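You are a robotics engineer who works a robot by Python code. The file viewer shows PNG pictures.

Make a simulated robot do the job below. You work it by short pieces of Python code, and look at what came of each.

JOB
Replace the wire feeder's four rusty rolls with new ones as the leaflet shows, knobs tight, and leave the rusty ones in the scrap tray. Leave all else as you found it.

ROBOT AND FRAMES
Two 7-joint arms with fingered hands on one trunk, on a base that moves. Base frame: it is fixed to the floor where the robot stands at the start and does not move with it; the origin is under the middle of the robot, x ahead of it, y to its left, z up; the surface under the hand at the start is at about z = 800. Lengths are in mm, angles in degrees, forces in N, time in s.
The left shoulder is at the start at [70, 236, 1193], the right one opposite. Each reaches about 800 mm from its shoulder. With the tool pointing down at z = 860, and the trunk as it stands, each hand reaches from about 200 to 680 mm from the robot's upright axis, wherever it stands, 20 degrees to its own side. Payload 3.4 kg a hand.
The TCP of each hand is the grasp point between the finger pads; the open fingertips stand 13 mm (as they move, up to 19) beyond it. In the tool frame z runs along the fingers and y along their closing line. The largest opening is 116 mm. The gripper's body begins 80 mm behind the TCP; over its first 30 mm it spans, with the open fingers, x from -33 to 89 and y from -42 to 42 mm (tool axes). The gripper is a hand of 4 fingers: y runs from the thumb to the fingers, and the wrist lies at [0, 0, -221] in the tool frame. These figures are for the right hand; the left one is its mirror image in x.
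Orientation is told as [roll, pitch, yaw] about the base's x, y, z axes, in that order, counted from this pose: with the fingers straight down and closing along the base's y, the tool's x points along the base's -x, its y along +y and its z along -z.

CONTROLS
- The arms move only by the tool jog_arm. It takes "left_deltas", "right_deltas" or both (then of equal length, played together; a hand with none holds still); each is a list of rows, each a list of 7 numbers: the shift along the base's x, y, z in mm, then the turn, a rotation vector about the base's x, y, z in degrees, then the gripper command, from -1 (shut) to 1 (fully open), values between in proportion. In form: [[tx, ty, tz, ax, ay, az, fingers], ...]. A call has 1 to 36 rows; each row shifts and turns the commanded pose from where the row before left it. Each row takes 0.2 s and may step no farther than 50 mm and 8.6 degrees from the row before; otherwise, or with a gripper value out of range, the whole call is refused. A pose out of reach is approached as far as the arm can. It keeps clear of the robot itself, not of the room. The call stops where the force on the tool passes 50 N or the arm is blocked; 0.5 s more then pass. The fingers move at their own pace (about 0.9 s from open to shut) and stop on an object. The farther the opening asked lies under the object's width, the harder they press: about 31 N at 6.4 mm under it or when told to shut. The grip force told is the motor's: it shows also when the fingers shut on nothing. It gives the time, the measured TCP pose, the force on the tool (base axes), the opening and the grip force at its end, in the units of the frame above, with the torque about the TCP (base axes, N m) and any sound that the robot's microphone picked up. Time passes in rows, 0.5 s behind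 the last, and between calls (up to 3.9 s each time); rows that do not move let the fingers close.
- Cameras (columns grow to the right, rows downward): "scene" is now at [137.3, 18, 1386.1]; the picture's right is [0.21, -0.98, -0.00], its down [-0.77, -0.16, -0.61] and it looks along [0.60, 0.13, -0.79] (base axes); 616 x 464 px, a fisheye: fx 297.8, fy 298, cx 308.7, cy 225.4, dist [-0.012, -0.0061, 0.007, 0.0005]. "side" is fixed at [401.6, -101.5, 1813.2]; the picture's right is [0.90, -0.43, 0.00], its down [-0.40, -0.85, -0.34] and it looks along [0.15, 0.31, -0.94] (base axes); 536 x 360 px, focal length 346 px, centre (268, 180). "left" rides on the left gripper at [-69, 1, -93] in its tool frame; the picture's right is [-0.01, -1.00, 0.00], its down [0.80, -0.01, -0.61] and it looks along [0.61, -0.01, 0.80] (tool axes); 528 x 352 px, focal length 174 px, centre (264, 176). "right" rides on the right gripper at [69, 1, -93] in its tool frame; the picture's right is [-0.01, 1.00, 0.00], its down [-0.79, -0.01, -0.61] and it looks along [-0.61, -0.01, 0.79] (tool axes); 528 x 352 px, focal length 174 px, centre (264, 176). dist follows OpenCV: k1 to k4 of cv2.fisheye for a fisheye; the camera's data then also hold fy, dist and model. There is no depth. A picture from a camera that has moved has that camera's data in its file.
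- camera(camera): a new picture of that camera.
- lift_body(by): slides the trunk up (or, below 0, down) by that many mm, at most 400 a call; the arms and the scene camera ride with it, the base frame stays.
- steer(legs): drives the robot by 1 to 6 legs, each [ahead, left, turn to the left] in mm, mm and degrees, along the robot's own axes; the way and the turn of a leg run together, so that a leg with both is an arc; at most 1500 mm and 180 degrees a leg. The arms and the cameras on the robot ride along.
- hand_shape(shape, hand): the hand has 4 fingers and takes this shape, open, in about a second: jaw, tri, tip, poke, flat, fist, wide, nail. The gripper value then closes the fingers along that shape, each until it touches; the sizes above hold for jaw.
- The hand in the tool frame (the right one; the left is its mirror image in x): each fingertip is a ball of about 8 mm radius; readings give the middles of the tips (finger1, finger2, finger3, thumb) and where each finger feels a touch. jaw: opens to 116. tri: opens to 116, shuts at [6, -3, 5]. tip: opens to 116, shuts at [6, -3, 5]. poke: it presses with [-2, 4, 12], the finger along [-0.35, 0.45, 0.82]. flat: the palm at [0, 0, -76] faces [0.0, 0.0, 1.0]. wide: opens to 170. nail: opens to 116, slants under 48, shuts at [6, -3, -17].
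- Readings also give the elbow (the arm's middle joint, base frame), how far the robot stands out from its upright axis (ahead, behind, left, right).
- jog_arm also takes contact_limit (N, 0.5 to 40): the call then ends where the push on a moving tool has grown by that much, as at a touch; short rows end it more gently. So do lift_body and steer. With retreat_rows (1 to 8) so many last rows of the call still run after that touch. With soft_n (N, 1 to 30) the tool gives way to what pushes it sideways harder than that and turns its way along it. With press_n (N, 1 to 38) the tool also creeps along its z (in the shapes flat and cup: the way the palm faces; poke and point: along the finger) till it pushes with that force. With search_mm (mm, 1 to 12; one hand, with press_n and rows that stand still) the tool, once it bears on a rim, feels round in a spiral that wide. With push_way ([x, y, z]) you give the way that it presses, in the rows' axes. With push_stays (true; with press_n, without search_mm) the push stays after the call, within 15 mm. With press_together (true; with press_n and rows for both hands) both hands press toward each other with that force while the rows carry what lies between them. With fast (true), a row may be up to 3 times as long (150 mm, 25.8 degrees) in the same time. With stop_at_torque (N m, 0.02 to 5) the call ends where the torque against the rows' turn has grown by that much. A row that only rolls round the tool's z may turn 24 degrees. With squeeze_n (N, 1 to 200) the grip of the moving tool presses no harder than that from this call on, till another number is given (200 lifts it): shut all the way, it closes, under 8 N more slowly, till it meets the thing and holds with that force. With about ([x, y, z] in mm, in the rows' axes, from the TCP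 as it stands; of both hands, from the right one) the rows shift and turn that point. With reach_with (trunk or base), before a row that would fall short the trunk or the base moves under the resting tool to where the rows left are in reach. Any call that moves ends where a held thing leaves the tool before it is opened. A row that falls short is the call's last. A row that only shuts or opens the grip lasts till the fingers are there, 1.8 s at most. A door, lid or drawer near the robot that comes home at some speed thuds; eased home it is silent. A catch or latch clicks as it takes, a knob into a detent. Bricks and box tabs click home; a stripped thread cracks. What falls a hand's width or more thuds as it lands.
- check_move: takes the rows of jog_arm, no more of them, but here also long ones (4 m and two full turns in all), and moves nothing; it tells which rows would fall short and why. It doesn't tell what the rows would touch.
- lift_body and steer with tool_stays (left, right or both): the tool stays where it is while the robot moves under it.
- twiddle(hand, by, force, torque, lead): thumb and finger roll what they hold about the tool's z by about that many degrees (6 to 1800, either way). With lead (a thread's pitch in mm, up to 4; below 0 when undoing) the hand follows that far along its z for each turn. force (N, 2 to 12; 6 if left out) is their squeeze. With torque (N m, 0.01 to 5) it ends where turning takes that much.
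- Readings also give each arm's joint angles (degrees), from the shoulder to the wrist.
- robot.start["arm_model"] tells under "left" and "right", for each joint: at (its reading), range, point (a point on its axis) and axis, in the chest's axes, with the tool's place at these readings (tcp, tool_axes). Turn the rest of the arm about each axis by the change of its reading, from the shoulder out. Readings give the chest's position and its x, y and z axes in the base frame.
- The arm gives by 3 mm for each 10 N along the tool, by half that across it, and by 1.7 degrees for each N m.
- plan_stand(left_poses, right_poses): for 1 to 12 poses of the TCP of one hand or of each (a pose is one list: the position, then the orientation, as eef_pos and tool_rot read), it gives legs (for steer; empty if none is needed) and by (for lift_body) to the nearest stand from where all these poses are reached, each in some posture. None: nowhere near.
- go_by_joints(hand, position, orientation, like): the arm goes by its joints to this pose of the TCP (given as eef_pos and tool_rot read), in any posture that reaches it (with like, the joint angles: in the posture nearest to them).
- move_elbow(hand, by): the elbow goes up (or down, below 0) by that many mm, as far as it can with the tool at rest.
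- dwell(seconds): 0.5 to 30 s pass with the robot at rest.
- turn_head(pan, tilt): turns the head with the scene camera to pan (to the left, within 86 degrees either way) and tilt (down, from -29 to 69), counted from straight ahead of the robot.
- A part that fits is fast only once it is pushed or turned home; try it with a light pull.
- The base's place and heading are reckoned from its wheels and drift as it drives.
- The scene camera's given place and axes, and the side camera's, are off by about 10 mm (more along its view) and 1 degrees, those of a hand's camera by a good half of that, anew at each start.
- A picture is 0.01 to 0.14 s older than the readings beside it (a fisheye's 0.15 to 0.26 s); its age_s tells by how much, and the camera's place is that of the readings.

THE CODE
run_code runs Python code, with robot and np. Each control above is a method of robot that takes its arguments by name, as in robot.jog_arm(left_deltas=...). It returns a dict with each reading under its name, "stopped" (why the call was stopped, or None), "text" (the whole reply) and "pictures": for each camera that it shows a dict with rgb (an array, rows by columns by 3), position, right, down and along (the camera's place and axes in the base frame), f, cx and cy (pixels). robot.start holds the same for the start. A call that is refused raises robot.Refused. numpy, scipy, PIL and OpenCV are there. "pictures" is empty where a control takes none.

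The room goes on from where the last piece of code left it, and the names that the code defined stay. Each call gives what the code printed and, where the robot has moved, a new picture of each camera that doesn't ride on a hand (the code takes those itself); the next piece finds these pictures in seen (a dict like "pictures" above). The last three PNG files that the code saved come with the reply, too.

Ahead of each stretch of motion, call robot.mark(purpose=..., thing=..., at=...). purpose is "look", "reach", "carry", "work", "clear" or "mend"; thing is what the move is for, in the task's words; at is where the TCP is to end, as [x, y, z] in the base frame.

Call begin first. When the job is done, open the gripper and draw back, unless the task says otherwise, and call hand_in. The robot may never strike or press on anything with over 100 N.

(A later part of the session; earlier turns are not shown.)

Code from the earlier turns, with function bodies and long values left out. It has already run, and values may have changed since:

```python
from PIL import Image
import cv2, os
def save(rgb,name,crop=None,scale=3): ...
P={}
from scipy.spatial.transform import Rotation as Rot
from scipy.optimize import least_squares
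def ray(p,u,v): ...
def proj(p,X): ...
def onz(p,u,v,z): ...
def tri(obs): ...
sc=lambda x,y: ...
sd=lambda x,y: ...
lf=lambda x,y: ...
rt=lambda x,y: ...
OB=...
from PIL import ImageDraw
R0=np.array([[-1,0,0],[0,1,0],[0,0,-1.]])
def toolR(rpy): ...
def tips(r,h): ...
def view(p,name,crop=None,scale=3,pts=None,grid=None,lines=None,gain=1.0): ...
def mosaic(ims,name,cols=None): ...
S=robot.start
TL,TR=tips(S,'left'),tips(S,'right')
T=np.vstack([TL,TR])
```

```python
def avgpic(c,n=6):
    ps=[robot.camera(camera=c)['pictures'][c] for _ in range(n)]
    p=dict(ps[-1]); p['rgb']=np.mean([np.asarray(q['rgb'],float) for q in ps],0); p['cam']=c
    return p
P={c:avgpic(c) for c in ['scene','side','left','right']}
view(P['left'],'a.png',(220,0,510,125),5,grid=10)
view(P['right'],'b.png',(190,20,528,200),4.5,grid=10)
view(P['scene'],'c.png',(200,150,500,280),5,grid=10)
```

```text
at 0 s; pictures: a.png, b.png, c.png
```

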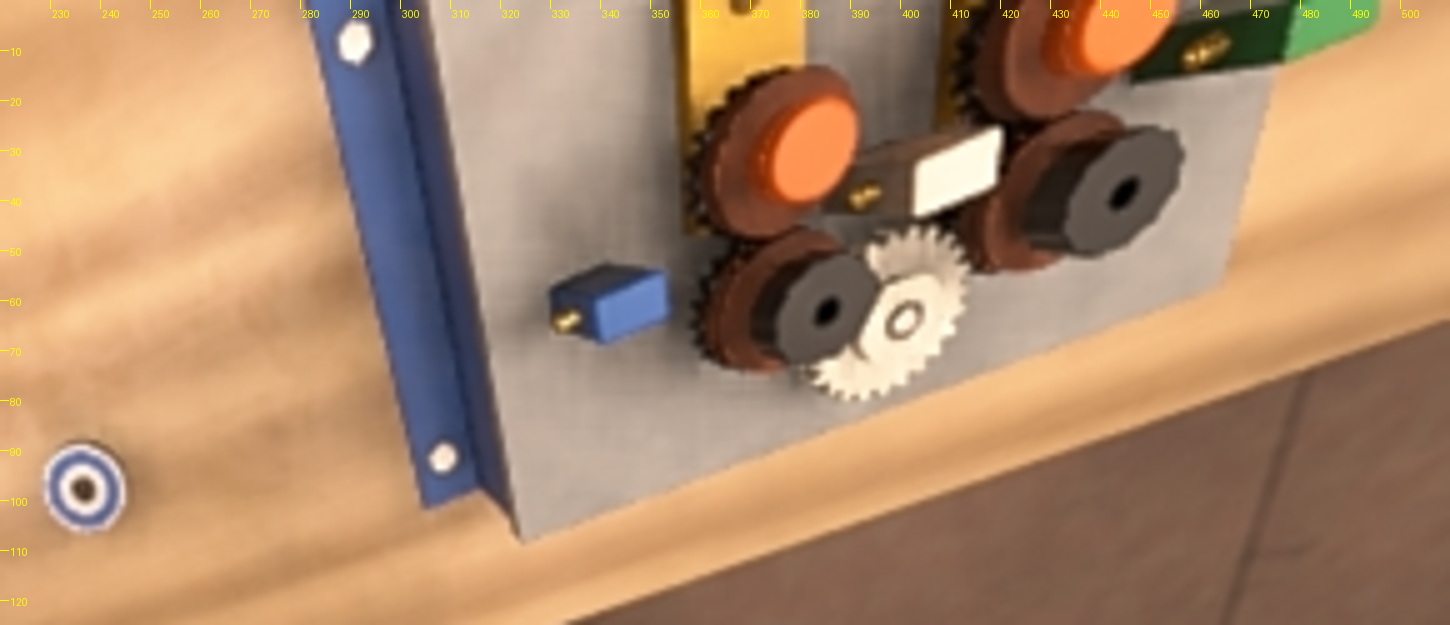

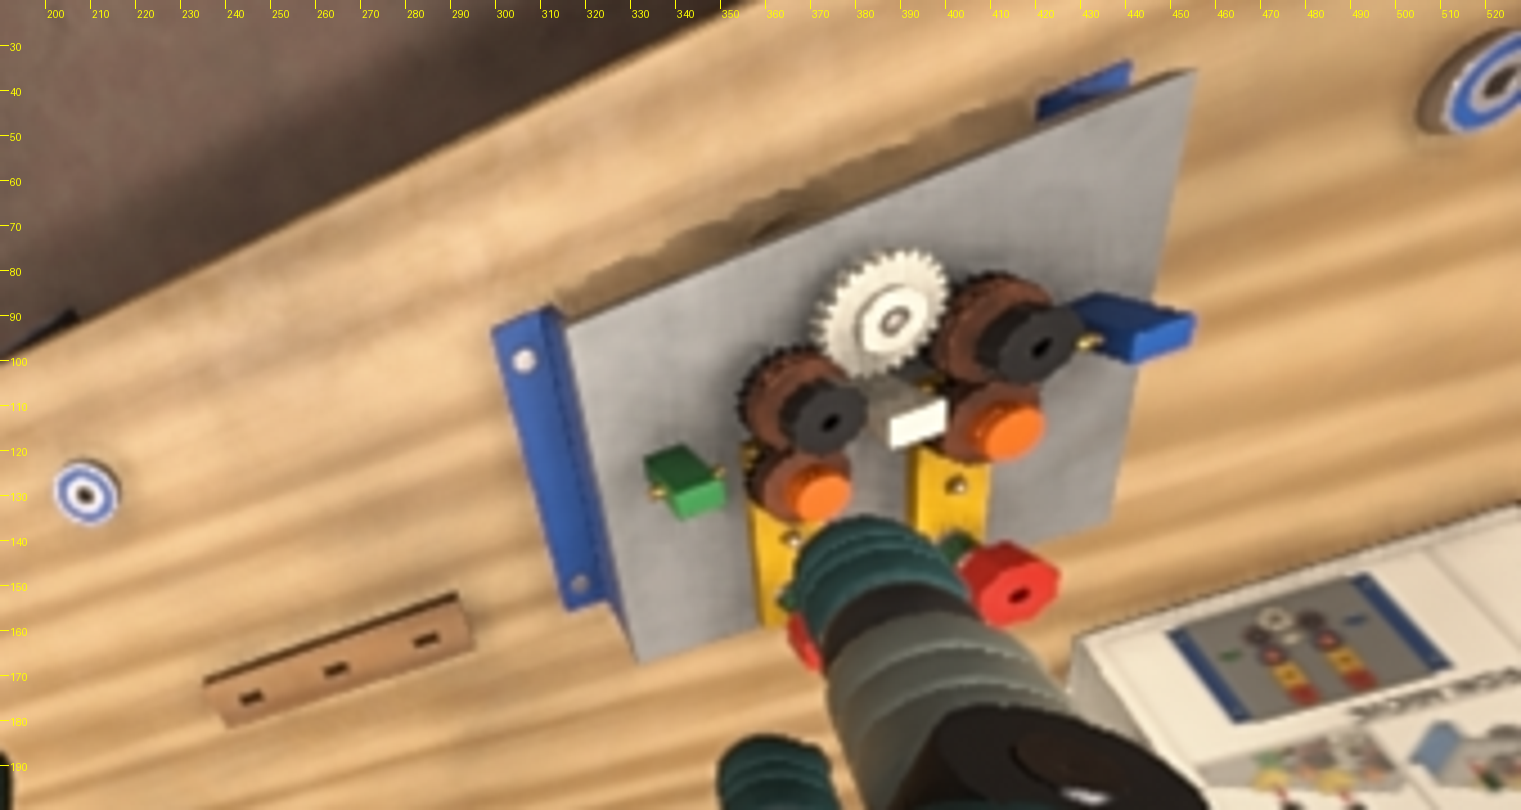

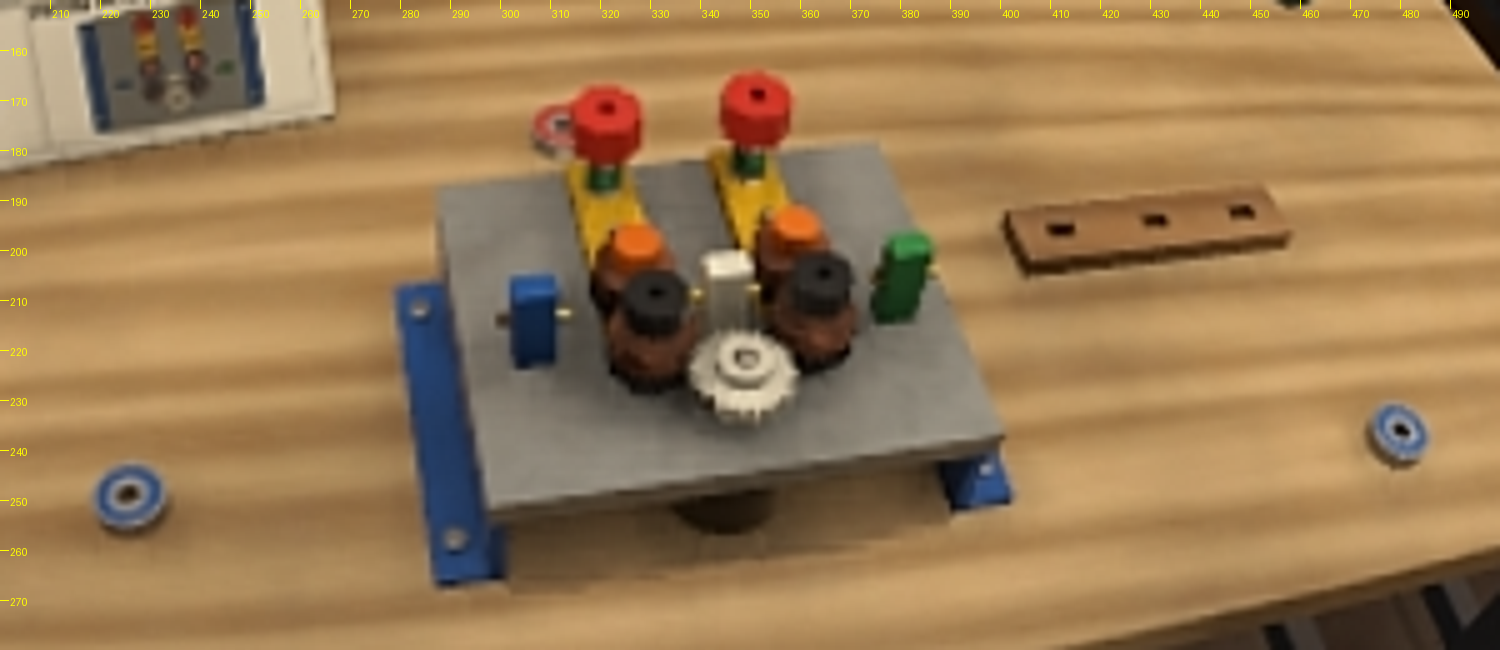

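```python
sc5=lambda x,y:(P['scene'],200+x/5,150+y/5)
lf5=lambda x,y:(P['left'],220+x/5,y/5)
rt5=lambda x,y:(P['right'],190+x/4.5,20+y/4.5)
sd=lambda x,y:(P['side'],240+x/8,150+y/8)
lf=lambda x,y:(P['left'],x/2.5,y/2.5)
rt=lambda x,y:(P['right'],x/2.5,y/2.5)
OB={'bkL':[sc5(656,292),sd(435,537),lf5(826,311),rt5(1041,347)],
'bkR':[sc5(823,272),sd(602,686),lf5(1123,192),rt5(830,422)],
'orL':[sc5(638,241),sd(508,462),lf5(816,149),rt5(1011,431)],
'orR':[sc5(796,222),sd(673,609),rt5(823,495)],
'rdL':[sc5(606,107),sd(653,300),rt5(1019,594)],
'rdR':[sc5(758,94),sd(820,443)],
'gear':[sc5(746,358),sd(472,669),lf5(904,319),rt5(895,321)],
'white':[sc5(727,262),sd(550,573),lf5(958,171),rt5(918,423)],
'plFL':[sc5(488,511),sd(148,538),lf5(524,543),rt5(1196,69)],
'plFR':[sc5(1004,434),sd(652,1008),rt5(567,326),lf5(1224,286)],
'plBR':[sc5(878,143),sd(1005,592),rt5(639,663)],
'plBL':[sc5(436,188),sd(508,170),rt5(1109,520)],
'boltFL':[sc5(454,538),lf5(443,457),sd(168,502)],
'boltBL':[sc5(419,309),lf5(354,42),sd(422,244)],
'boltFR':[sc5(987,469),rt5(524,360),sd(701,995)],
'boltBR':[rt5(580,583),sd(949,706)],
'slot1':[sc5(1061,229),rt5(426,639),sd(1178,896)],
'slot2':[sc5(1155,220),rt5(336,669),(P['side'],300+(1353-720)/6,250+(527-360)/6)],
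'slot3':[sc5(1242,212),rt5(251,697)],
'redB':[sc5(561,124),sd(823,184)],
'blueL':[sc5(129,494),(P['side'],200+218/6,120+301/6),lf5(84,489),rt5(1497,81)],
'redL':[(P['scene'],136.5,282),(P['side'],171,138),(P['left'],100+285/4,110+180/4)],
'blueR':[sc5(1402,430),rt5(86,495)],
'leafBR':[sc5(335,117),rt5(1073,637),(P['side'],225+752/8,1122/8),lf(78,79)],
}
# fingertip observations: (picture, readings, hand, finger index, u, v)
TO=[(P['left'],S,'left',0,137.5,139.5),(P['left'],S,'left',1,162.5,190),(P['left'],S,'left',2,354.5,190.5),(P['left'],S,'left',3,376,140.5),
(P['right'],S,'right',0,100+1128/4,110+(636-480)/4),(P['right'],S,'right',1,100+1047/4,110+(822-480)/4),(P['right'],S,'right',2,100+324/4,110+(825-480)/4),(P['right'],S,'right',3,100+246/4,110+(646-480)/4),
(P['scene'],S,'left',0,170+168/6,90+172/6),(P['scene'],S,'left',1,170+105/6,90+244/6),(P['scene'],S,'left',2,170+560/6,90+276/6),(P['scene'],S,'left',3,170+603/6,90+198/6),
(P['scene'],S,'right',0,435+(856-720)/6,120+160/6),(P['scene'],S,'right',1,435+(833-720)/6,120+82/6),(P['scene'],S,'right',2,435+(1236-720)/6,120+192/6),(P['scene'],S,'right',3,435+(1276-720)/6,120+274/6),
(P['side'],S,'left',2,200+326/6,120+(610-360)/6),(P['side'],S,'left',3,200+420/6,120+(569-360)/6),
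(P['side'],S,'right',0,300+(938-720)/6,250+(559-360)/6),(P['side'],S,'right',1,300+(1043-720)/6,250+(506-360)/6)]
CAMS=['scene','side','left','right']
CAL={c:np.zeros(7) for c in CAMS}
def corr(p,x=None):
    if x is None: x=CAL[p['cam']]
    A=np.stack([p['right'],p['down'],p['along']],1)
    U,_,Vt=np.linalg.svd(A);A=U@Vt
    B=A@Rot.from_rotvec(np.radians(x[3:6])).as_matrix()
    q=dict(p); q['position']=p['position']+A@x[:3]; q['right'],q['down'],q['along']=B.T
    q['f']=p['f']*(1+x[6]/100)
    if 'fy' in p: q['fy']=p['fy']*(1+x[6]/100)
    return q
PTS={}
KNOWN={}   # name -> (xyz, sigma xyz)
def BA(verbose=True,fs=0.2,extra=None):
    names=list(OB)
    x0=np.concatenate([np.concatenate([CAL[c] for c in CAMS]),[3,0],np.concatenate([PTS[n] if n in PTS else tri(OB[n])[0] for n in names])])
    def res(x,det=None):
        cal={c:x[7*i:7*i+7] for i,c in enumerate(CAMS)}; dy,dz=x[28:30]; X=dict(zip(names,x[30:].reshape(-1,3)))
        r=[]; cache={}
        def cp(p):
            if id(p) not in cache: cache[id(p)]=corr(p,cal[p['cam']])
            return cache[id(p)]
        for c in CAMS:
            s=1 if c in('scene','side') else .6
            r+=list(cal[c]/np.array([8*s,8*s,12*s,s,s,s,fs]))
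        r+=[(dy-3)/3,dz/3]
        for n in names:
            for p,u,v in OB[n]:
                e=proj(cp(p),X[n])-[u,v]; r+=list(e/0.5)
                if det is not None: det.setdefault(n,[]).append((p['cam'],np.round(e,1).tolist()))
            if n in KNOWN: r+=list((X[n]-KNOWN[n][0])/KNOWN[n][1])
        for p,rd,h,i,u,v in TO:
            t=np.array(rd[h+'_fingertips'][i]); t=t+[0,np.sign(t[1])*dy,dz]
            W=np.array(rd[h+'_eef_pos'])+toolR(rd[h+'_tool_rot'])@t
            e=proj(cp(p),W)-[u,v]; r+=list(e/(2 if p['cam'] in('left','right') else 0.9))
            if det is not None: det.setdefault('tips',[]).append((p['cam'],np.round(e,1).tolist()))
        if extra: r+=extra(X)
        return np.array(r)
    s=least_squares(res,x0,loss='soft_l1',f_scale=2.)
    x=s.x
    for i,c in enumerate(CAMS): CAL[c]=x[7*i:7*i+7]
    for n,X in zip(names,x[30:].reshape(-1,3)): PTS[n]=X
    det={};res(x,det)
    print('cost',s.cost,'dy,dz',x[28:30])
    for c in CAMS: print(c,np.round(CAL[c],2).tolist())
    if verbose:
        for n in det: print(n,PTS.get(n),det[n])
def flat(X):
    r=[]
    for g in [['plFL','plFR','plBR','plBL'],['boltFL','boltFR','boltBL','boltBR'],['redB','blueL','redL','blueR'],['slot1','slot2','slot3'],['bkL','bkR'],['orL','orR'],['rdL','rdR']]:
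        z=np.array([X[n][2] for n in g]); r+=list((z-z.mean())/0.5)
    return r
BA(extra=flat)
```

```text
cost 1420.5686741192924 dy,dz [ 0.9 -0.9]
scene [-7.28, -14.86, 8.72, -0.26, -0.07, -0.33, -0.04]
side [0.33, 1.26, 0.23, 0.14, -0.18, -0.17, 0.0]
left [5.54, 1.54, 9.16, 0.54, -1.35, 0.36, 0.1]
right [-0.81, -1.02, 3.34, 0.06, -1.04, -0.21, 0.0]
bkL [556.5  67.8 923. ] [('scene', [0.2, 0.0]), ('side', [-0.1, -0.1]), ('left', [-0.0, -0.0]), ('right', [0.0, 0.0])]
bkR [582.6   0.5 923. ] [('scene', [-0.0, 0.3]), ('side', [-0.2, 0.1]), ('left', [0.1, -0.3]), ('right', [0.2, -0.2])]
orL [592.   80.5 914.1] [('scene', [0.5, -0.1]), ('side', [0.3, 0.4]), ('left', [-0.4, 0.3]), ('right', [0.1, 0.8])]
orR [617.7  14.3 914.1] [('scene', [0.1, 0.4]), ('side', [-0.2, 0.0]), ('right', [0.1, 0.4])]
rdL [659.3 108.8 926.7] [('scene', [0.0, 0.2]), ('side', [-0.1, 0.0]), ('right', [0.1, 0.2])]
rdR [685.8  41.  926.7] [('scene', [0.0, 0.0]), ('side', [-0.0, -0.0])]
gear [552.2  27.4 895.8] [('scene', [-0.2, -0.1]), ('side', [-0.0, -0.1]), ('left', [0.1, 0.0]), ('right', [-0.1, -0.1])]
white [587.2  41.  914.9] [('scene', [0.3, 0.0]), ('side', [0.3, 0.3]), ('left', [-0.2, 0.1]), ('right', [0.2, 0.4])]
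plFL [475.4 121.7 863.9] [('scene', [0.0, -0.7]), ('side', [-0.0, -0.0]), ('left', [-0.2, 0.5]), ('right', [-0.2, -0.1])]
plFR [558.8 -93.9 864.2] [('scene', [-0.1, 0.5]), ('side', [-0.5, -0.1]), ('right', [-0.2, -0.0]), ('left', [0.0, -0.5])]
plBR [737.4 -23.8 863.9] [('scene', [0.0, -0.4]), ('side', [-0.1, 0.1]), ('right', [0.0, -0.2])]
plBL [652.8 191.3 863.9] [('scene', [0.1, -0.2]), ('side', [-0.2, 0.1]), ('right', [0.0, 0.0])]
boltFL [494.7 144.5 800.7] [('scene', [-0.0, -0.0]), ('left', [-0.3, 0.3]), ('side', [0.7, 0.2])]
boltBL [627.8 195.4 800.7] [('scene', [0.8, -0.8]), ('left', [-0.8, 0.5]), ('side', [0.9, 0.4])]
boltFR [587.6 -98.5 800.8] [('scene', [-0.9, -0.6]), ('right', [-0.5, -0.2]), ('side', [-0.0, 0.4])]
boltBR [720.1 -45.9 800.8] [('right', [-0.1, -0.1]), ('side', [0.1, -0.1])]
slot1 [ 759.1 -139.9  803.3] [('scene', [0.0, 0.1]), ('right', [-0.0, -0.2]), ('side', [0.2, -0.2])]
slot2 [ 782.2 -199.1  803.2] [('scene', [0.2, 0.0]), ('right', [0.1, -0.3]), ('side', [0.1, -0.2])]
slot3 [ 805.8 -258.2  803.2] [('scene', [0.3, -0.2]), ('right', [0.2, -0.2])]
redB [779.2 153.4 800.3] [('scene', [0.2, -0.1]), ('side', [-0.1, -0.1])]
blueL [481.6 304.4 800.5] [('scene', [-0.1, 0.4]), ('side', [0.3, -0.1]), ('left', [-0.3, 0.7]), ('right', [-0.3, 0.3])]
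redL [334.  500.9 800.2] [('scene', [-0.2, -0.4]), ('side', [0.2, -0.5]), ('left', [0.6, 0.4])]
blueR [ 660.1 -344.5  800.4] [('scene', [-0.0, 0.3]), ('right', [0.0, 0.2])]
leafBR [758.  335.1 720.3] [('scene', [-12.3, 16.5]), ('right', [0.5, -14.7]), ('side', [-11.7, -0.3]), ('left', [176.5, -120.0])]
tips None [('left', [-0.2, -0.9]), ('left', [1.8, 0.1]), ('left', [1.3, 0.4]), ('left', [0.5, -1.9]), ('right', [0.9, 0.2]), ('right', [0.3, -0.6]), ('right', [-0.4, -0.4]), ('right', [-1.4, -1.0]), ('scene', [0.3, -0.4]), ('scene', [0.5, 0.7]), ('scene', [-1.0, 0.6]), ('scene', [-0.3, 0.3]), ('scene', [-0.0, -0.4]), ('scene', [-0.2, -0.6]), ('scene', [-0.1, -0.3]), ('scene', [0.1, 0.2]), ('side', [-0.6, -0.2]), ('side', [-0.0, -0.3]), ('side', [0.0, -0.1]), ('side', [0.2, -0.3])]
at 0 s; pictures: none, as the robot has not moved
```

```python
OB['leafBR']=OB['leafBR'][:3]; PTS.pop('leafBR')
BA(extra=flat)
ex=(PTS['plBR']+PTS['plBL']-PTS['plFR']-PTS['plFL']); ey=(PTS['plFL']+PTS['plBL']-PTS['plFR']-PTS['plBR'])
print(np.degrees(np.arctan2(ex[1],ex[0])),np.degrees(np.arctan2(ey[1],ey[0]))-90)
yaw=np.mean([np.degrees(np.arctan2(ex[1],ex[0])),np.degrees(np.arctan2(ey[1],ey[0]))-90])
O=np.mean([PTS[n] for n in ['plFL','plFR','plBR','plBL']],0)
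RF=Rot.from_euler('z',yaw,degrees=True).as_matrix()
for n in PTS: print(n,(PTS[n]-O)@RF)
```

```text
cost 17.102394720449507 dy,dz [ 1.4 -1.4]
scene [-9.94, -9.59, 10.64, 0.48, 0.24, -0.35, -0.01]
side [-0.78, -0.29, 3.04, 0.04, -0.12, -0.28, 0.04]
left [3.43, -0.3, 7.98, -0.46, -0.43, 0.21, 0.06]
right [-2.21, -0.91, 1.39, -0.15, -0.65, -0.07, 0.02]
bkL [555.8  67.8 927.6] [('scene', [0.1, 0.1]), ('side', [-0.1, -0.2]), ('left', [-0.0, 0.0]), ('right', [-0.1, 0.0])]
bkR [582.2   0.8 927.4] [('scene', [-0.1, 0.3]), ('side', [-0.1, -0.1]), ('left', [0.2, -0.1]), ('right', [0.1, -0.0])]
orL [590.8  80.7 918.8] [('scene', [0.1, 0.1]), ('side', [0.1, 0.2]), ('left', [-0.1, 0.2]), ('right', [0.2, 0.6])]
orR [616.8  14.4 918.9] [('scene', [0.0, 0.5]), ('side', [-0.1, -0.1]), ('right', [0.0, 0.4])]
rdL [657.3 107.7 933.3] [('scene', [0.1, 0.2]), ('side', [-0.0, -0.0]), ('right', [0.1, 0.2])]
rdR [683.5  40.6 933.4] [('scene', [0.0, 0.0]), ('side', [0.0, -0.0])]
gear [551.5  27.3 901. ] [('scene', [-0.2, -0.1]), ('side', [-0.0, -0.1]), ('left', [0.1, 0.0]), ('right', [-0.2, -0.1])]
white [586.4  41.3 919.4] [('scene', [0.1, 0.2]), ('side', [0.2, 0.1]), ('left', [-0.1, 0.1]), ('right', [0.1, 0.3])]
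plFL [474.8 120.2 871. ] [('scene', [0.3, -0.8]), ('side', [-0.2, -0.0]), ('left', [-0.2, 0.1]), ('right', [-0.1, -0.3])]
plFR [558.4 -93.3 871.1] [('scene', [0.3, 0.2]), ('side', [-0.4, -0.1]), ('right', [-0.0, 0.2]), ('left', [-0.1, -0.1])]
plBR [735.1 -23.6 871.1] [('scene', [-0.1, -0.1]), ('side', [0.1, 0.1]), ('right', [-0.0, -0.1])]
plBL [650.9 189.6 871.2] [('scene', [-0.1, -0.1]), ('side', [-0.2, -0.1]), ('right', [-0.3, -0.1])]
boltFL [492.9 142.6 811.1] [('scene', [-0.1, 0.0]), ('left', [-0.1, 0.1]), ('side', [0.3, 0.1])]
boltBL [622.7 193.5 811.1] [('scene', [0.1, -0.1]), ('left', [-0.2, -0.0]), ('side', [-0.1, 0.3])]
boltFR [586.  -97.8 811. ] [('scene', [-0.5, -0.9]), ('right', [-0.3, -0.3]), ('side', [-0.1, 0.4])]
boltBR [716.7 -45.9 811.1] [('right', [-0.0, -0.1]), ('side', [0.0, -0.1])]
slot1 [ 754.8 -138.5  814.6] [('scene', [0.1, 0.2]), ('right', [0.0, 0.0]), ('side', [0.0, -0.1])]
slot2 [ 777.7 -196.9  814.6] [('scene', [0.1, 0.1]), ('right', [-0.0, 0.0]), ('side', [-0.0, -0.1])]
slot3 [ 800.3 -254.8  814.6] [('scene', [0.1, -0.0]), ('right', [0.1, -0.0])]
redB [774.4 150.7 812.3] [('scene', [0.2, 0.0]), ('side', [-0.1, -0.2])]
blueL [480.4 298.4 812.3] [('scene', [0.1, 0.1]), ('side', [0.2, 0.0]), ('left', [-0.0, -0.2]), ('right', [0.1, -0.1])]
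redL [334.2 489.4 812.3] [('scene', [-0.4, -0.1]), ('side', [0.2, 0.1]), ('left', [0.2, -0.1])]
blueR [ 656.1 -338.8  812.3] [('scene', [-0.1, 0.0]), ('right', [-0.1, 0.0])]
leafBR [764.5 284.8 802.2] [('scene', [0.0, -0.1]), ('right', [-0.0, -0.2]), ('side', [0.1, -0.1])]
tips None [('left', [-0.8, -0.8]), ('left', [1.2, -0.2]), ('left', [0.7, 0.4]), ('left', [0.7, -0.3]), ('right', [0.6, 0.0]), ('right', [0.1, -1.5]), ('right', [0.5, -0.8]), ('right', [-0.1, -0.9]), ('scene', [0.0, -0.4]), ('scene', [0.2, 0.5]), ('scene', [-0.5, 0.4]), ('scene', [0.1, 0.4]), ('scene', [-0.1, -0.6]), ('scene', [-0.4, -0.5]), ('scene', [-0.0, -0.2]), ('scene', [0.3, 0.1]), ('side', [-0.4, -0.1]), ('side', [0.3, -0.2]), ('side', [0.2, 0.4]), ('side', [0.4, 0.2])]
21.52162013975559 21.473172476442116
bkL [-38.5  36.2  56.5]
bkR [-38.4 -35.8  56.4]
orL [-1.1 35.4 47.7]
orR [ -1.3 -35.9  47.8]
rdL [70.6 36.1 62.3]
rdR [ 70.4 -36.   62.3]
gear [-57.2   0.1  30. ]
white [-19.6   0.3  48.3]
plFL [-94.6 114.6  -0.1]
plFR [ -95.  -114.7    0. ]
plBR [  94.9 -114.6   -0. ]
plBL [ 94.7 114.7   0.1]
boltFL [-69.5 128.8 -60. ]
boltBL [ 69.9 128.6 -60. ]
boltFR [ -71.  -129.   -60.1]
boltBR [  69.7 -128.6  -60. ]
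slot1 [  71.1 -228.7  -56.5]
slot2 [  71.1 -291.4  -56.5]
slot3 [  70.9 -353.6  -56.5]
redB [195.3  33.2 -58.8]
blueL [-24.  278.3 -58.8]
redL [-90.1 509.7 -58.8]
blueR [ -94.1 -378.9  -58.7]
leafBR [235.3 161.6 -68.9]
at 0 s; pictures: none, as the robot has not moved
```

```python
C={c:corr(P[c]) for c in P}
def F(x,y,z): return O+RF@np.array([x,y,z],float)
def toF(X): return (np.asarray(X)-O)@RF
TRc,e=tri([(C['scene'],100+930/6,60+69/6),(C['side'],225+1143/8,452/8)]);print('TR',TRc,e)
BLc,e=tri([(C['scene'],100+212/6,60+821/6),(C['left'],78/2.5,79/2.5)]);print('BL',BLc,e)
BRc=PTS['leafBR']
def rect(p,o,a,b,W,H,name=None):
    u,v=np.meshgrid((np.arange(W)+.5)/W,(np.arange(H)+.5)/H)
    X=o+u[...,None]*a+v[...,None]*b
    uv=proj(p,X.reshape(-1,3)).reshape(H,W,2).astype(np.float32)-0.5
    im=cv2.remap(np.asarray(p['rgb'],np.float32),uv[...,0],uv[...,1],cv2.INTER_LANCZOS4)
    im=Image.fromarray(np.clip(im,0,255).astype(np.uint8))
    if name: im.save(name)
    return im
a=BRc-BLc;b=BRc-TRc;LO=TRc-a;LA,LB=a,b
print(np.linalg.norm(a),np.linalg.norm(b),a@b/np.linalg.norm(a)/np.linalg.norm(b),np.cross(a,b)/np.linalg.norm(np.cross(a,b)))
for c in ['scene','side']: P[c+'16']=corr(avgpic(c,12))
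rect(P['scene16'],LO,a,b,1400,1000,'a.png');rect(P['side16'],LO,a,b,1400,1000,'b.png')
def circ(c,r,n=40): 
    t=np.linspace(0,2*np.pi,n);return np.array(c)+np.stack([r*np.cos(t),r*np.sin(t),0*t],1)
L=[]
for s in(1,-1):
    L+=[circ(F(-38.4,36*s,56.5),13),circ(F(-1.2,36*s,47.8),10.5),circ(F(-38.4,36*s,38),18),circ(F(-1.2,36*s,38),18),circ(F(70.5,36*s,62.3),16)]
L+=[circ(PTS[n],18) for n in['blueL','blueR']]
mosaic([view(C['left'],None,(320,0,480,90),8,lines=L),view(C['right'],None,(320,70,480,160),8,lines=L)],'c.png',1)
```

```text
TR [ 901.   345.1 1065.4] [[-0.2, -0.1], [0.1, 0.2]]
BL [591.8 667.4 805.2] [[0.1, 0.1], [-0.3, 0.0]]
419.738489322958 302.53882520165246 0.0019573815887299253 [ 0.8  0.4 -0.5]
at 0 s; pictures: a.png, b.png, c.png
```

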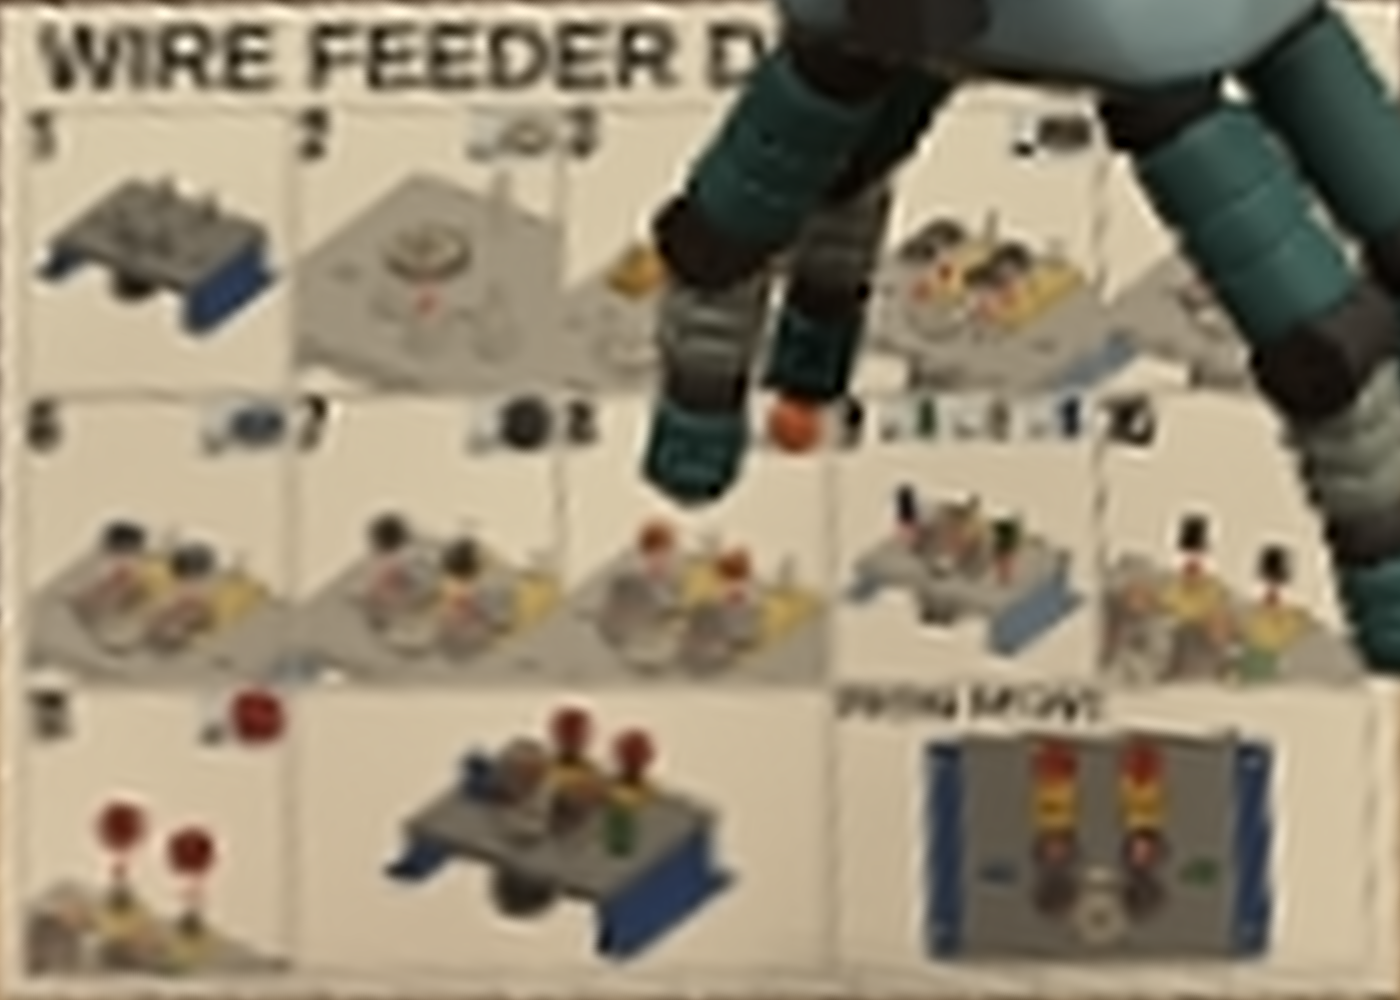

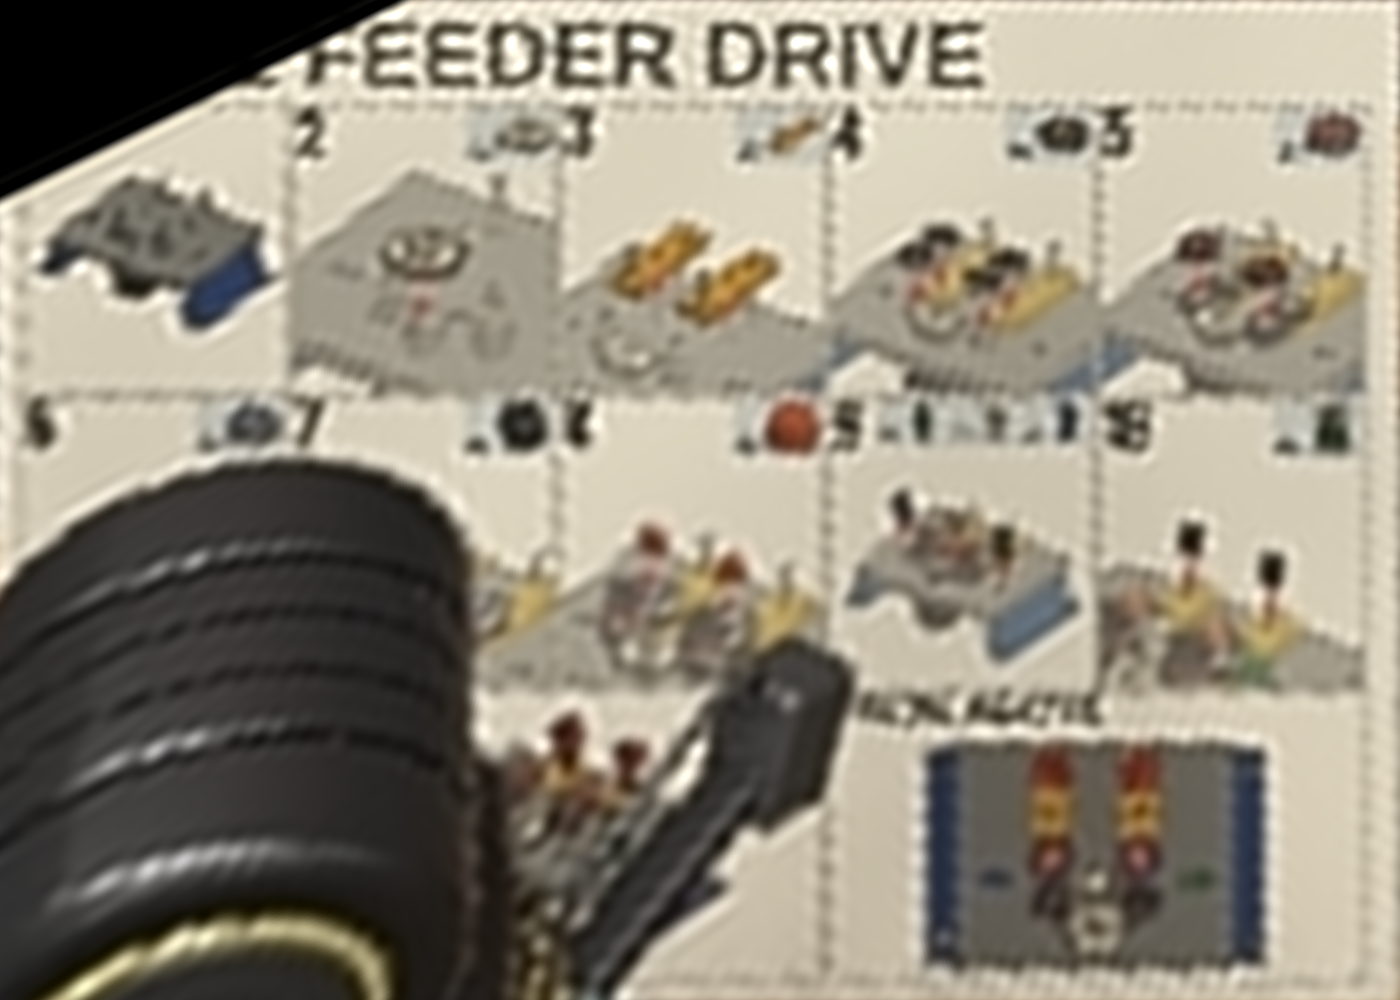

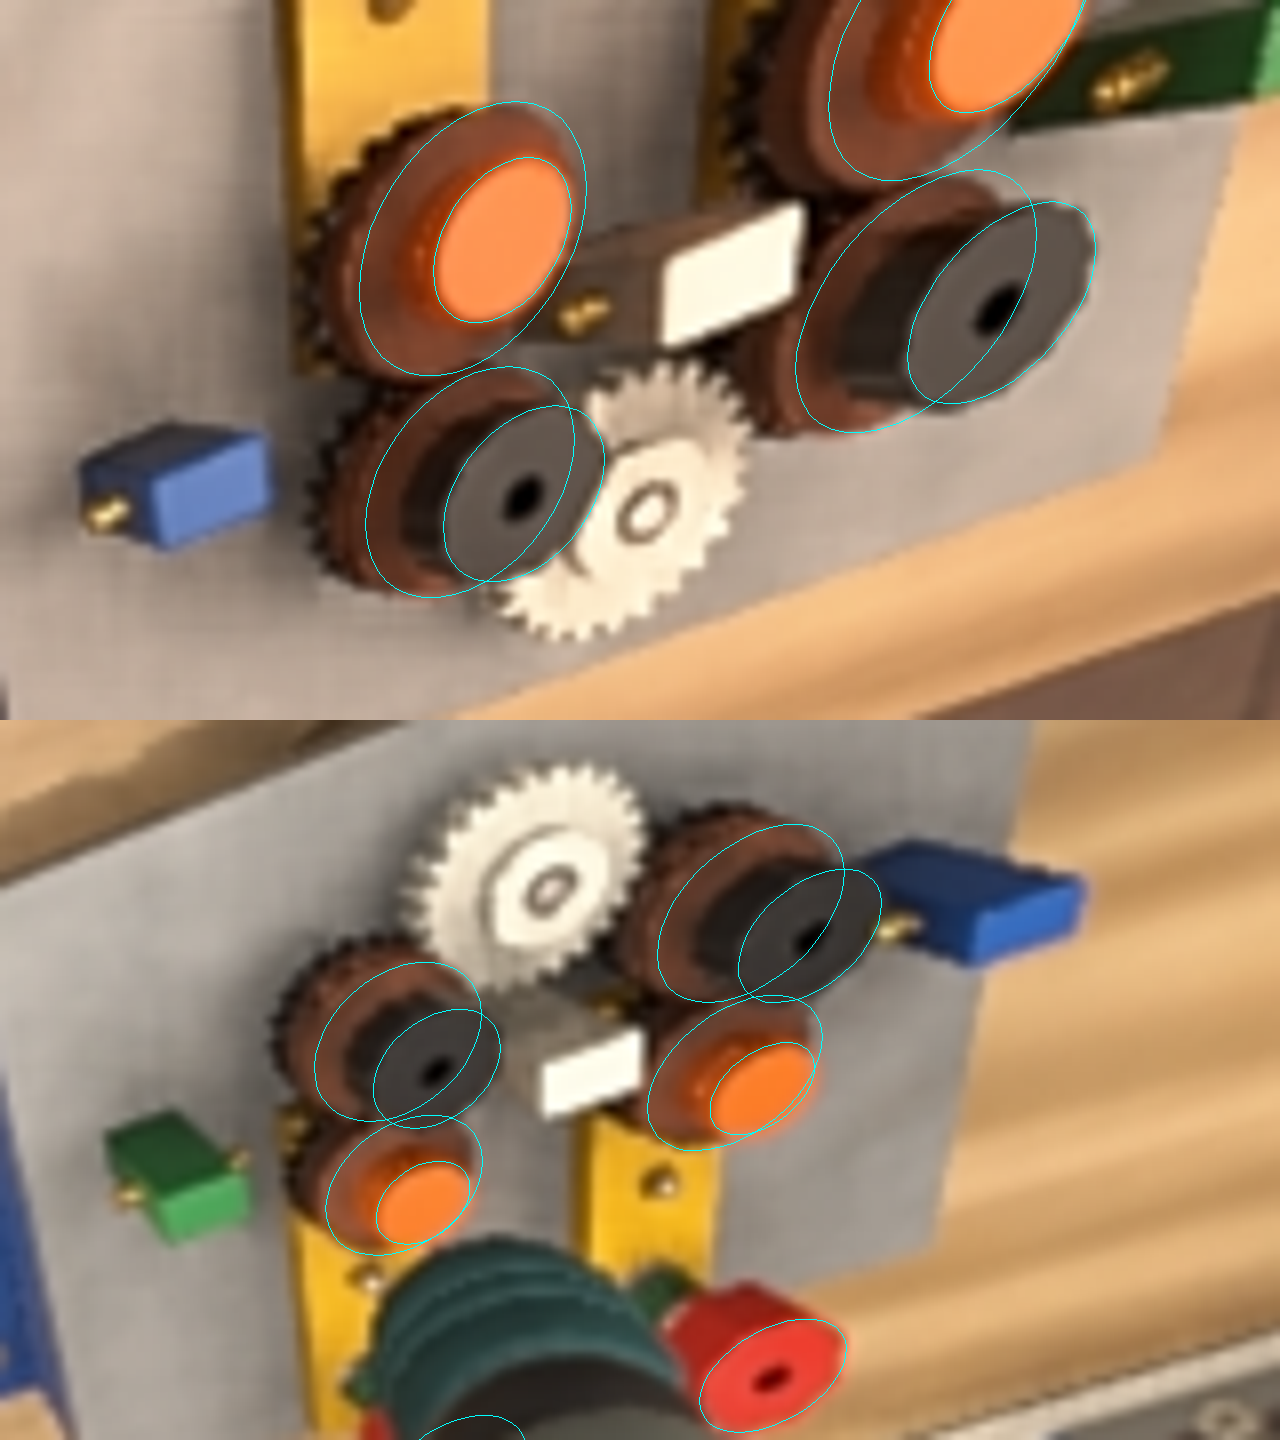

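```python
for nm,(u,v) in dict(tFL=(83,316),tmid=(320,298),tFR=(553,245)).items(): print(nm,toF(onz(C['scene'],u,v,800)))
for nm,(u,v) in dict(a=(80,190),b=(272,88),c=(408,266),d=(233,343)).items(): print('tray',nm,toF(onz(C['left'],u/2.5,v/2.5,830)),toF(onz(C['left'],u/2.5,v/2.5,820)))
for nm,(u,v) in dict(a=(111,206),b=(172,198),c=(167,240),d=(101,247)).items(): print('trayS',nm,toF(onz(C['scene'],u,v,830)),toF(onz(C['scene'],u,v,820)))
print('base front',onz(C['scene'],310,402,250),onz(C['left'],750/2.5,335/2.5,250))
print('chest front',tri([(C['scene'],265,452),(C['side'],85,293)]))
print('robot in F',toF([0,0,0]))
AM=S['arm_model']
def fk(h,q):
    m=AM[h]; R=np.eye(3); t=np.zeros(3); pts=[]
    for i in range(7):
        p=np.array(m['point'][i]); ax=np.array(m['axis'][i]); ax=ax/np.linalg.norm(ax)
        pts.append(R@p+t)
        Ri=Rot.from_rotvec(ax*np.radians(q[i]-m['at'][i])).as_matrix()
        t=t+R@(p-Ri@p); R=R@Ri
    return R@np.array(m['tcp'])+t, R@np.array(m['tool_axes']).T, pts
def ik(h,pos,yawd,q0=None,pitch=0,roll=0):
    m=AM[h]; q0=np.array(m['at'] if q0 is None else q0,float); lo,hi=np.array(m['range']).T
    Rt=toolR([roll,pitch,yawd]); q0=np.clip(q0,lo+1,hi-1)
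    def r(q):
        p,R,_=fk(h,q); return np.concatenate([p-pos,200*Rot.from_matrix(R@Rt.T).as_rotvec(),0.01*(q-q0)])
    s=least_squares(r,q0,bounds=(lo,hi)); return s.x,np.linalg.norm(s.fun[:6])
TG={'left':[(-38,36,40),(-38,-36,40),(0,-36,40),(0,-36,130),(-24,278,-58),(-90,510,-58),(60,520,-30),(195,33,-58),(195,33,110)],'right':[(-38,36,45),(-38,-36,45),(0,36,45),(0,36,130),(195,33,-58),(195,33,110),(-94,-379,-58)]}
for st in [(-400,30,1193),(-380,30,1150)]:
    print(st)
    for h in TG:
        for t in TG[h]:
            q,e=ik(h,np.array([t[0]-st[0]-3,t[1]-st[1],t[2]+871-st[2]]),0); print(h,t,np.round(q),round(e,1))
view(P['scene'],'a.png',scale=2.3,gain=1.3); view(P['side'],'b.png',scale=2.5,gain=1.3)
```

```text
tFL [-170.7  674.   -71.1]
tmid [-174.    80.1  -71.1]
tFR [-173.1 -671.7  -71.1]
tray a [161.5 631.2 -41.1] [164.4 642.6 -51.1]
tray b [151.9 435.8 -41.1] [154.6 442.2 -51.1]
tray c [ 21.1 430.9 -41.1] [ 20.4 437.2 -51.1]
tray d [ 25.2 639.4 -41.1] [ 24.6 651.  -51.1]
trayS a [167.  646.9 -41.1] [177.8 655.9 -51.1]
trayS b [156.7 435.1 -41.1] [167.3 440.2 -51.1]
trayS c [ 11.  428.3 -41.1] [ 18.9 433.3 -51.1]
trayS d [ 16.  637.  -41.1] [ 24.1 645.7 -51.1]
base front [233.8  36.5 250. ] [141.5  25.6 250. ]
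chest front (array([ 123.7,   52. , 1183.1]), [[-0.6, -0.4], [-0.0, 0.3]])
robot in F [-580.4  176.8 -871.1]
(-400, 30, 1193)
left (-38, 36, 40) [  71.   21.  -83.  110. -107.   96.   -3.] 0.0
left (-38, -36, 40) [  72.    6.  -85.   97. -107.   95.   -0.] 0.0
left (0, -36, 40) [  74.    5.  -84.   89. -106.   94.   -7.] 0.0
left (0, -36, 130) [ 84.   4. -79.  90. -96. 100.  -6.] 0.0
left (-24, 278, -58) [  62.   65.  -89.  118. -113.   74.  -34.] 0.0
left (-90, 510, -58) [  70.   99. -102.  110.  -99.   59.  -77.] 0.0
left (60, 520, -30) [ 67.  73. -84.  78. -93.  73. -85.] 0.0
left (195, 33, -58) [  73.  -17.  -88.   11. -100.   73.  -61.] 11.6
left (195, 33, 110) [  88.  -11.  -80.   26. -100.   93.  -54.] 0.0
right (-38, 36, 45) [  55.   14.  -68.  109. -120.  110.  172.] 0.0
right (-38, -36, 45) [  64.   32.  -76.  119. -109.  100.  172.] 0.0
right (0, 36, 45) [  73.   17.  -83.  100. -105.   95.  172.] 0.0
right (0, 36, 130) [ 105.   17. -101.  101.  -76.   81.  172.] 0.0
right (195, 33, -58) [ 73. -18. -90.  11. -99.  72. 120.] 13.4
right (195, 33, 110) [  89.  -14.  -79.   21. -101.   93.  124.] 0.0
right (-94, -379, -58) [  70.   97. -103.  121. -107.   61.  119.] 0.0
(-380, 30, 1150)
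left (-38, 36, 40) [  76.   21.  -81.  116. -100.   99.    3.] 0.0
left (-38, -36, 40) [  77.    6.  -82.  102. -101.   99.    5.] 0.0
left (0, -36, 40) [  78.    6.  -82.   95. -101.   98.   -2.] 0.0
left (0, -36, 130) [ 89.   4. -77.  93. -90. 103.  -1.] 0.0
left (-24, 278, -58) [  66.   71.  -88.  127. -109.   78.  -32.] 0.0
left (-90, 510, -58) [  76.  108. -101.  118.  -98.   67.  -79.] 0.0
left (60, 520, -30) [ 72.  80. -85.  87. -93.  78. -83.] 0.0
left (195, 33, -58) [  75.   -7.  -84.   34. -104.   82.  -49.] 0.0
left (195, 33, 110) [ 91.  -3. -78.  42. -98.  99. -46.] 0.0
right (-38, 36, 45) [ 132.    4. -127.  113.  -54.   50.  172.] 0.0
right (-38, -36, 45) [  54.   28.  -60.  124. -111.  115.  172.] 4.7
right (0, 36, 45) [  61.   13.  -66.  106. -114.  113.  172.] 0.0
right (0, 36, 130) [ 117.   17. -104.  104.  -66.   79.  172.] 0.0
right (195, 33, -58) [  75.   -9.  -84.   31. -105.   82.  130.] 0.0
right (195, 33, 110) [ 91.  -5. -78.  40. -99.  99. 134.] 0.0
right (-94, -379, -58) [  76.  105. -102.  129. -104.   68.  116.] 0.0
at 0 s; pictures: a.png, b.png
```

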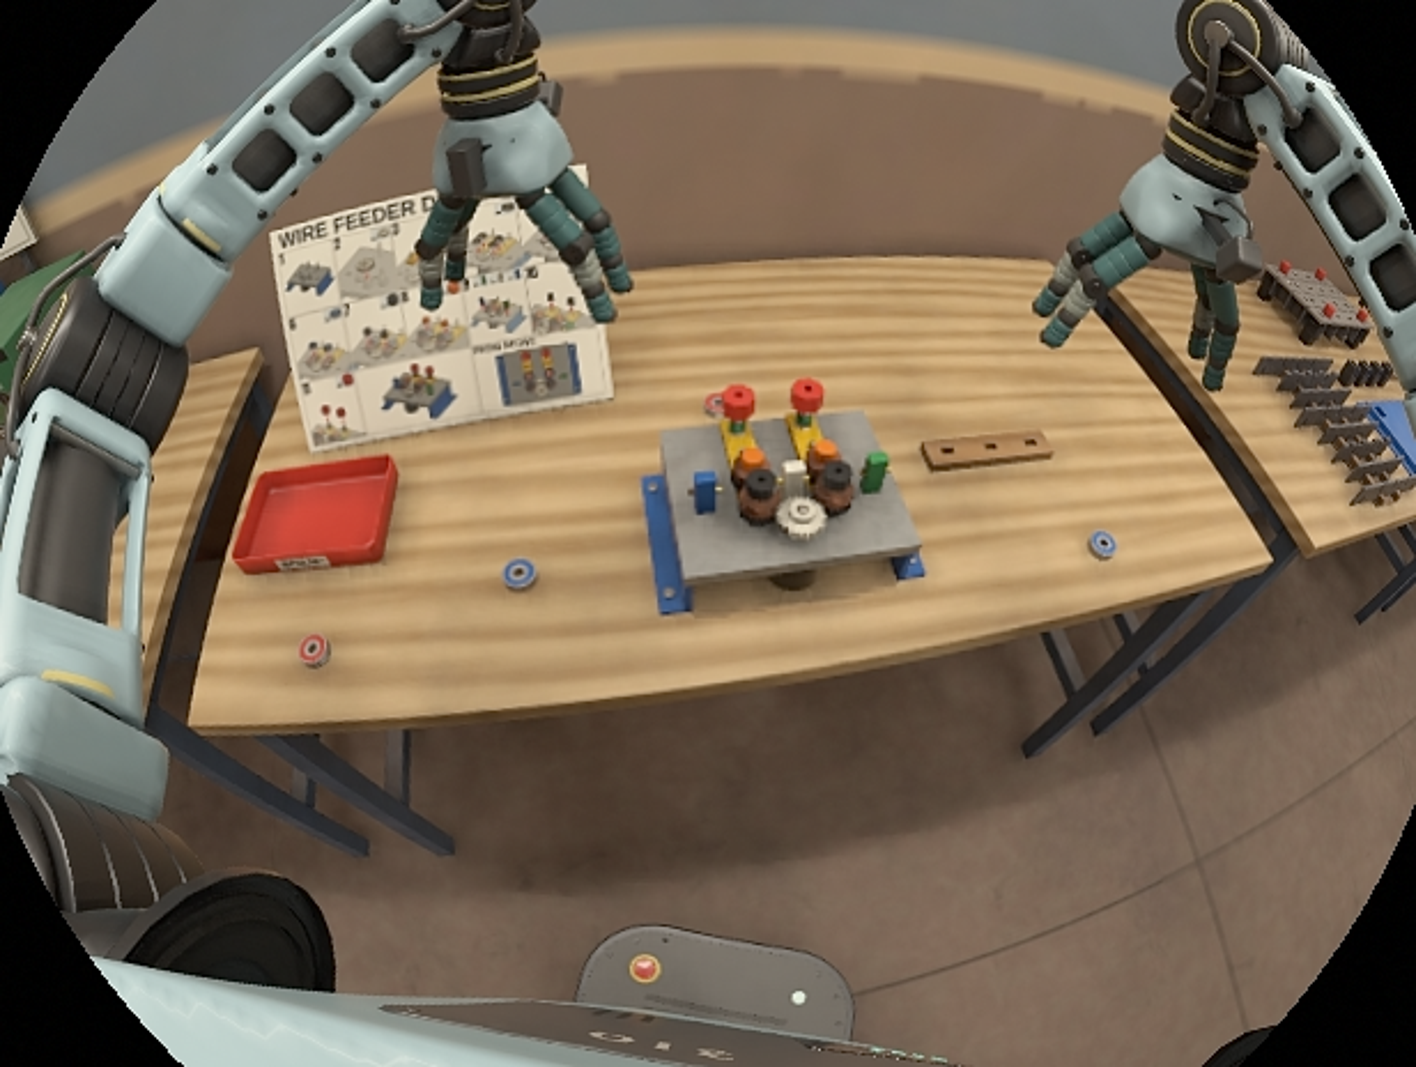

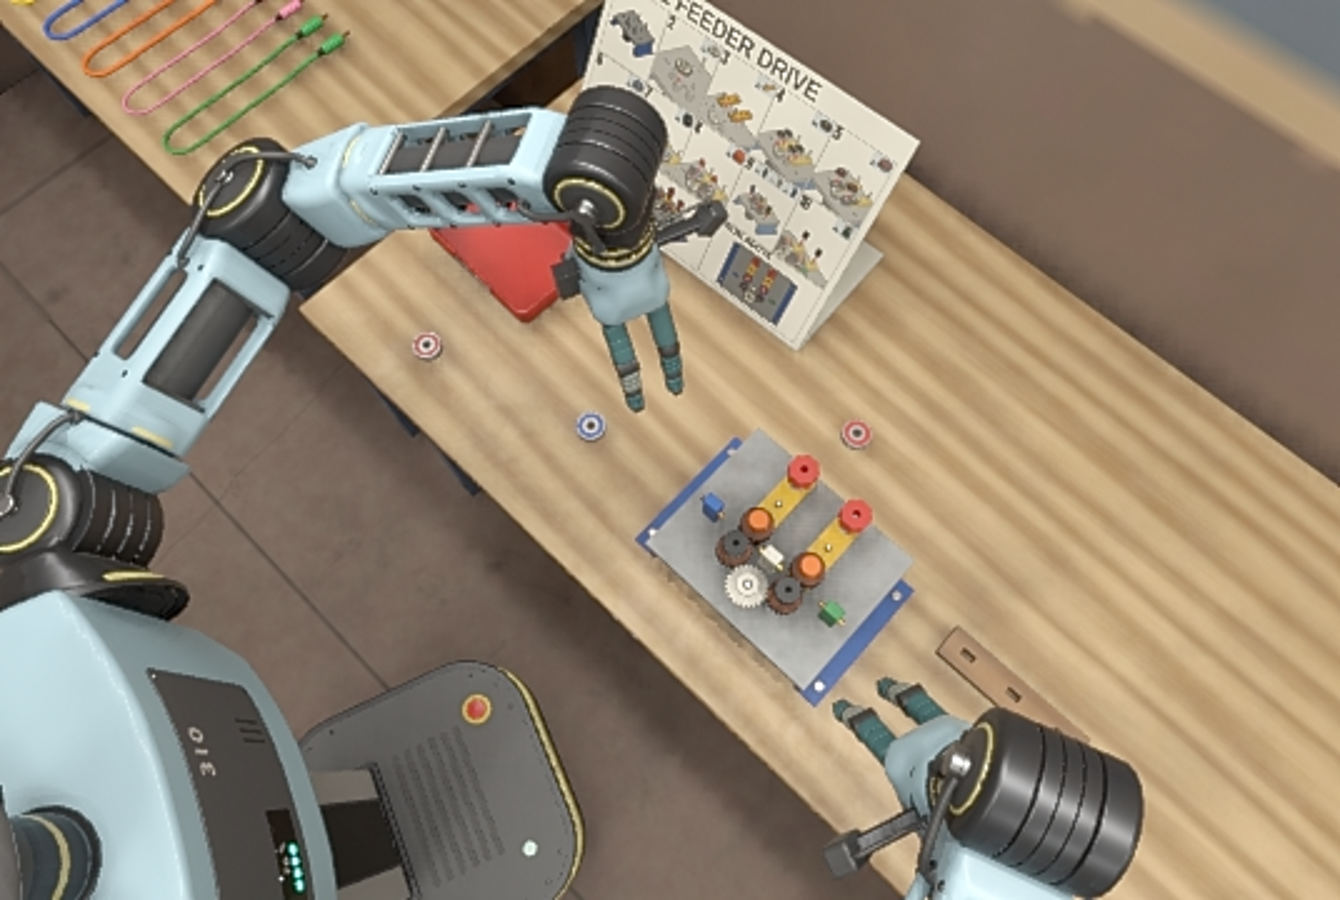

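```python
tgt=F(-385,0,0)[:2]-np.array(S['robot x, y, heading'][:2]); th=yaw-S['robot x, y, heading'][2]
c,s=np.cos(np.radians(-th/2-0.1)),np.sin(np.radians(-th/2-0.1))
leg=np.array([[c,-s],[s,c]])@tgt/np.sinc(np.radians(th/2)/np.pi)
print(leg,th)
robot.mark(purpose='reach',thing='wire feeder',at=F(131,241,1083-871).tolist())
r=robot.steer(legs=[[float(leg[0]),float(leg[1]),float(th)]]); print(r['stopped'],r['robot x, y, heading'])
r=robot.lift_body(by=-50); print(r['stopped'])
r=robot.hand_shape(shape='tip',hand='left'); print(r['text'])
P1={c:avgpic(c) for c in ['scene','side','left','right']}; S1=r
view(P1['left'],'a.png',scale=2.5);view(P1['right'],'b.png',scale=2.5);view(P1['scene'],'c.png',scale=2.3)
```

```text
[ 227.  -137.4] 21.397396308098852
None [244.6, -92.0, 20.0]
None
clock: 4.8
left_eef_pos: [644.5, 310.9, 1082.0]
left_tool_rot: [0.0, 0.1, 20.0]
left_force: [0.6, 0.5, -0.8]
left_torque: [0.02, 0.0, 0.0]
left_opening: 116.0
left_gripper_force: 0.1
left_shape: tip
left_fingertips: [[-19.7, 66.6, 4.6], [19.6, 65.5, 5.3], [19.4, -65.9, 4.8], [-19.1, -65.8, 5.2]]
left_joint angles: [96.0, 42.5, -69.3, 83.0, -88.5, 115.1, -48.4]
left_elbow: [377.4, 383.0, 1177.9]
right_eef_pos: [824.4, -79.1, 1099.0]
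right_tool_rot: [0.0, 0.1, 19.9]
right_force: [0.6, 0.5, -0.4]
right_torque: [0.01, 0.01, 0.02]
right_opening: 116.0
right_gripper_force: 0.1
right_shape: jaw
right_fingertips: [[19.0, 65.6, 5.0], [-18.9, 65.9, 5.9], [-19.3, -65.8, 5.4], [18.9, -66.6, 5.2]]
right_joint angles: [99.2, 28.9, -70.5, 68.3, -91.4, 115.1, 130.5]
right_elbow: [659.7, -303.7, 1193.1]
trunk travel left (down, up): [-650.0, 290.0]
robot x, y, heading: [244.6, -92.0, 20.0]
stands out: [611.0, 263.0, 475.0, 418.0]
chest position: [246.8, -89.8, 1144.2]
chest axes: [[0.9398, 0.3418, -0.0034], [-0.3418, 0.9398, -0.0003], [0.0031, 0.0014, 1.0]]
head pan, tilt: [12.0, 51.9]
at 5 s; pictures: scene, side, a.png, b.png, c.png
```

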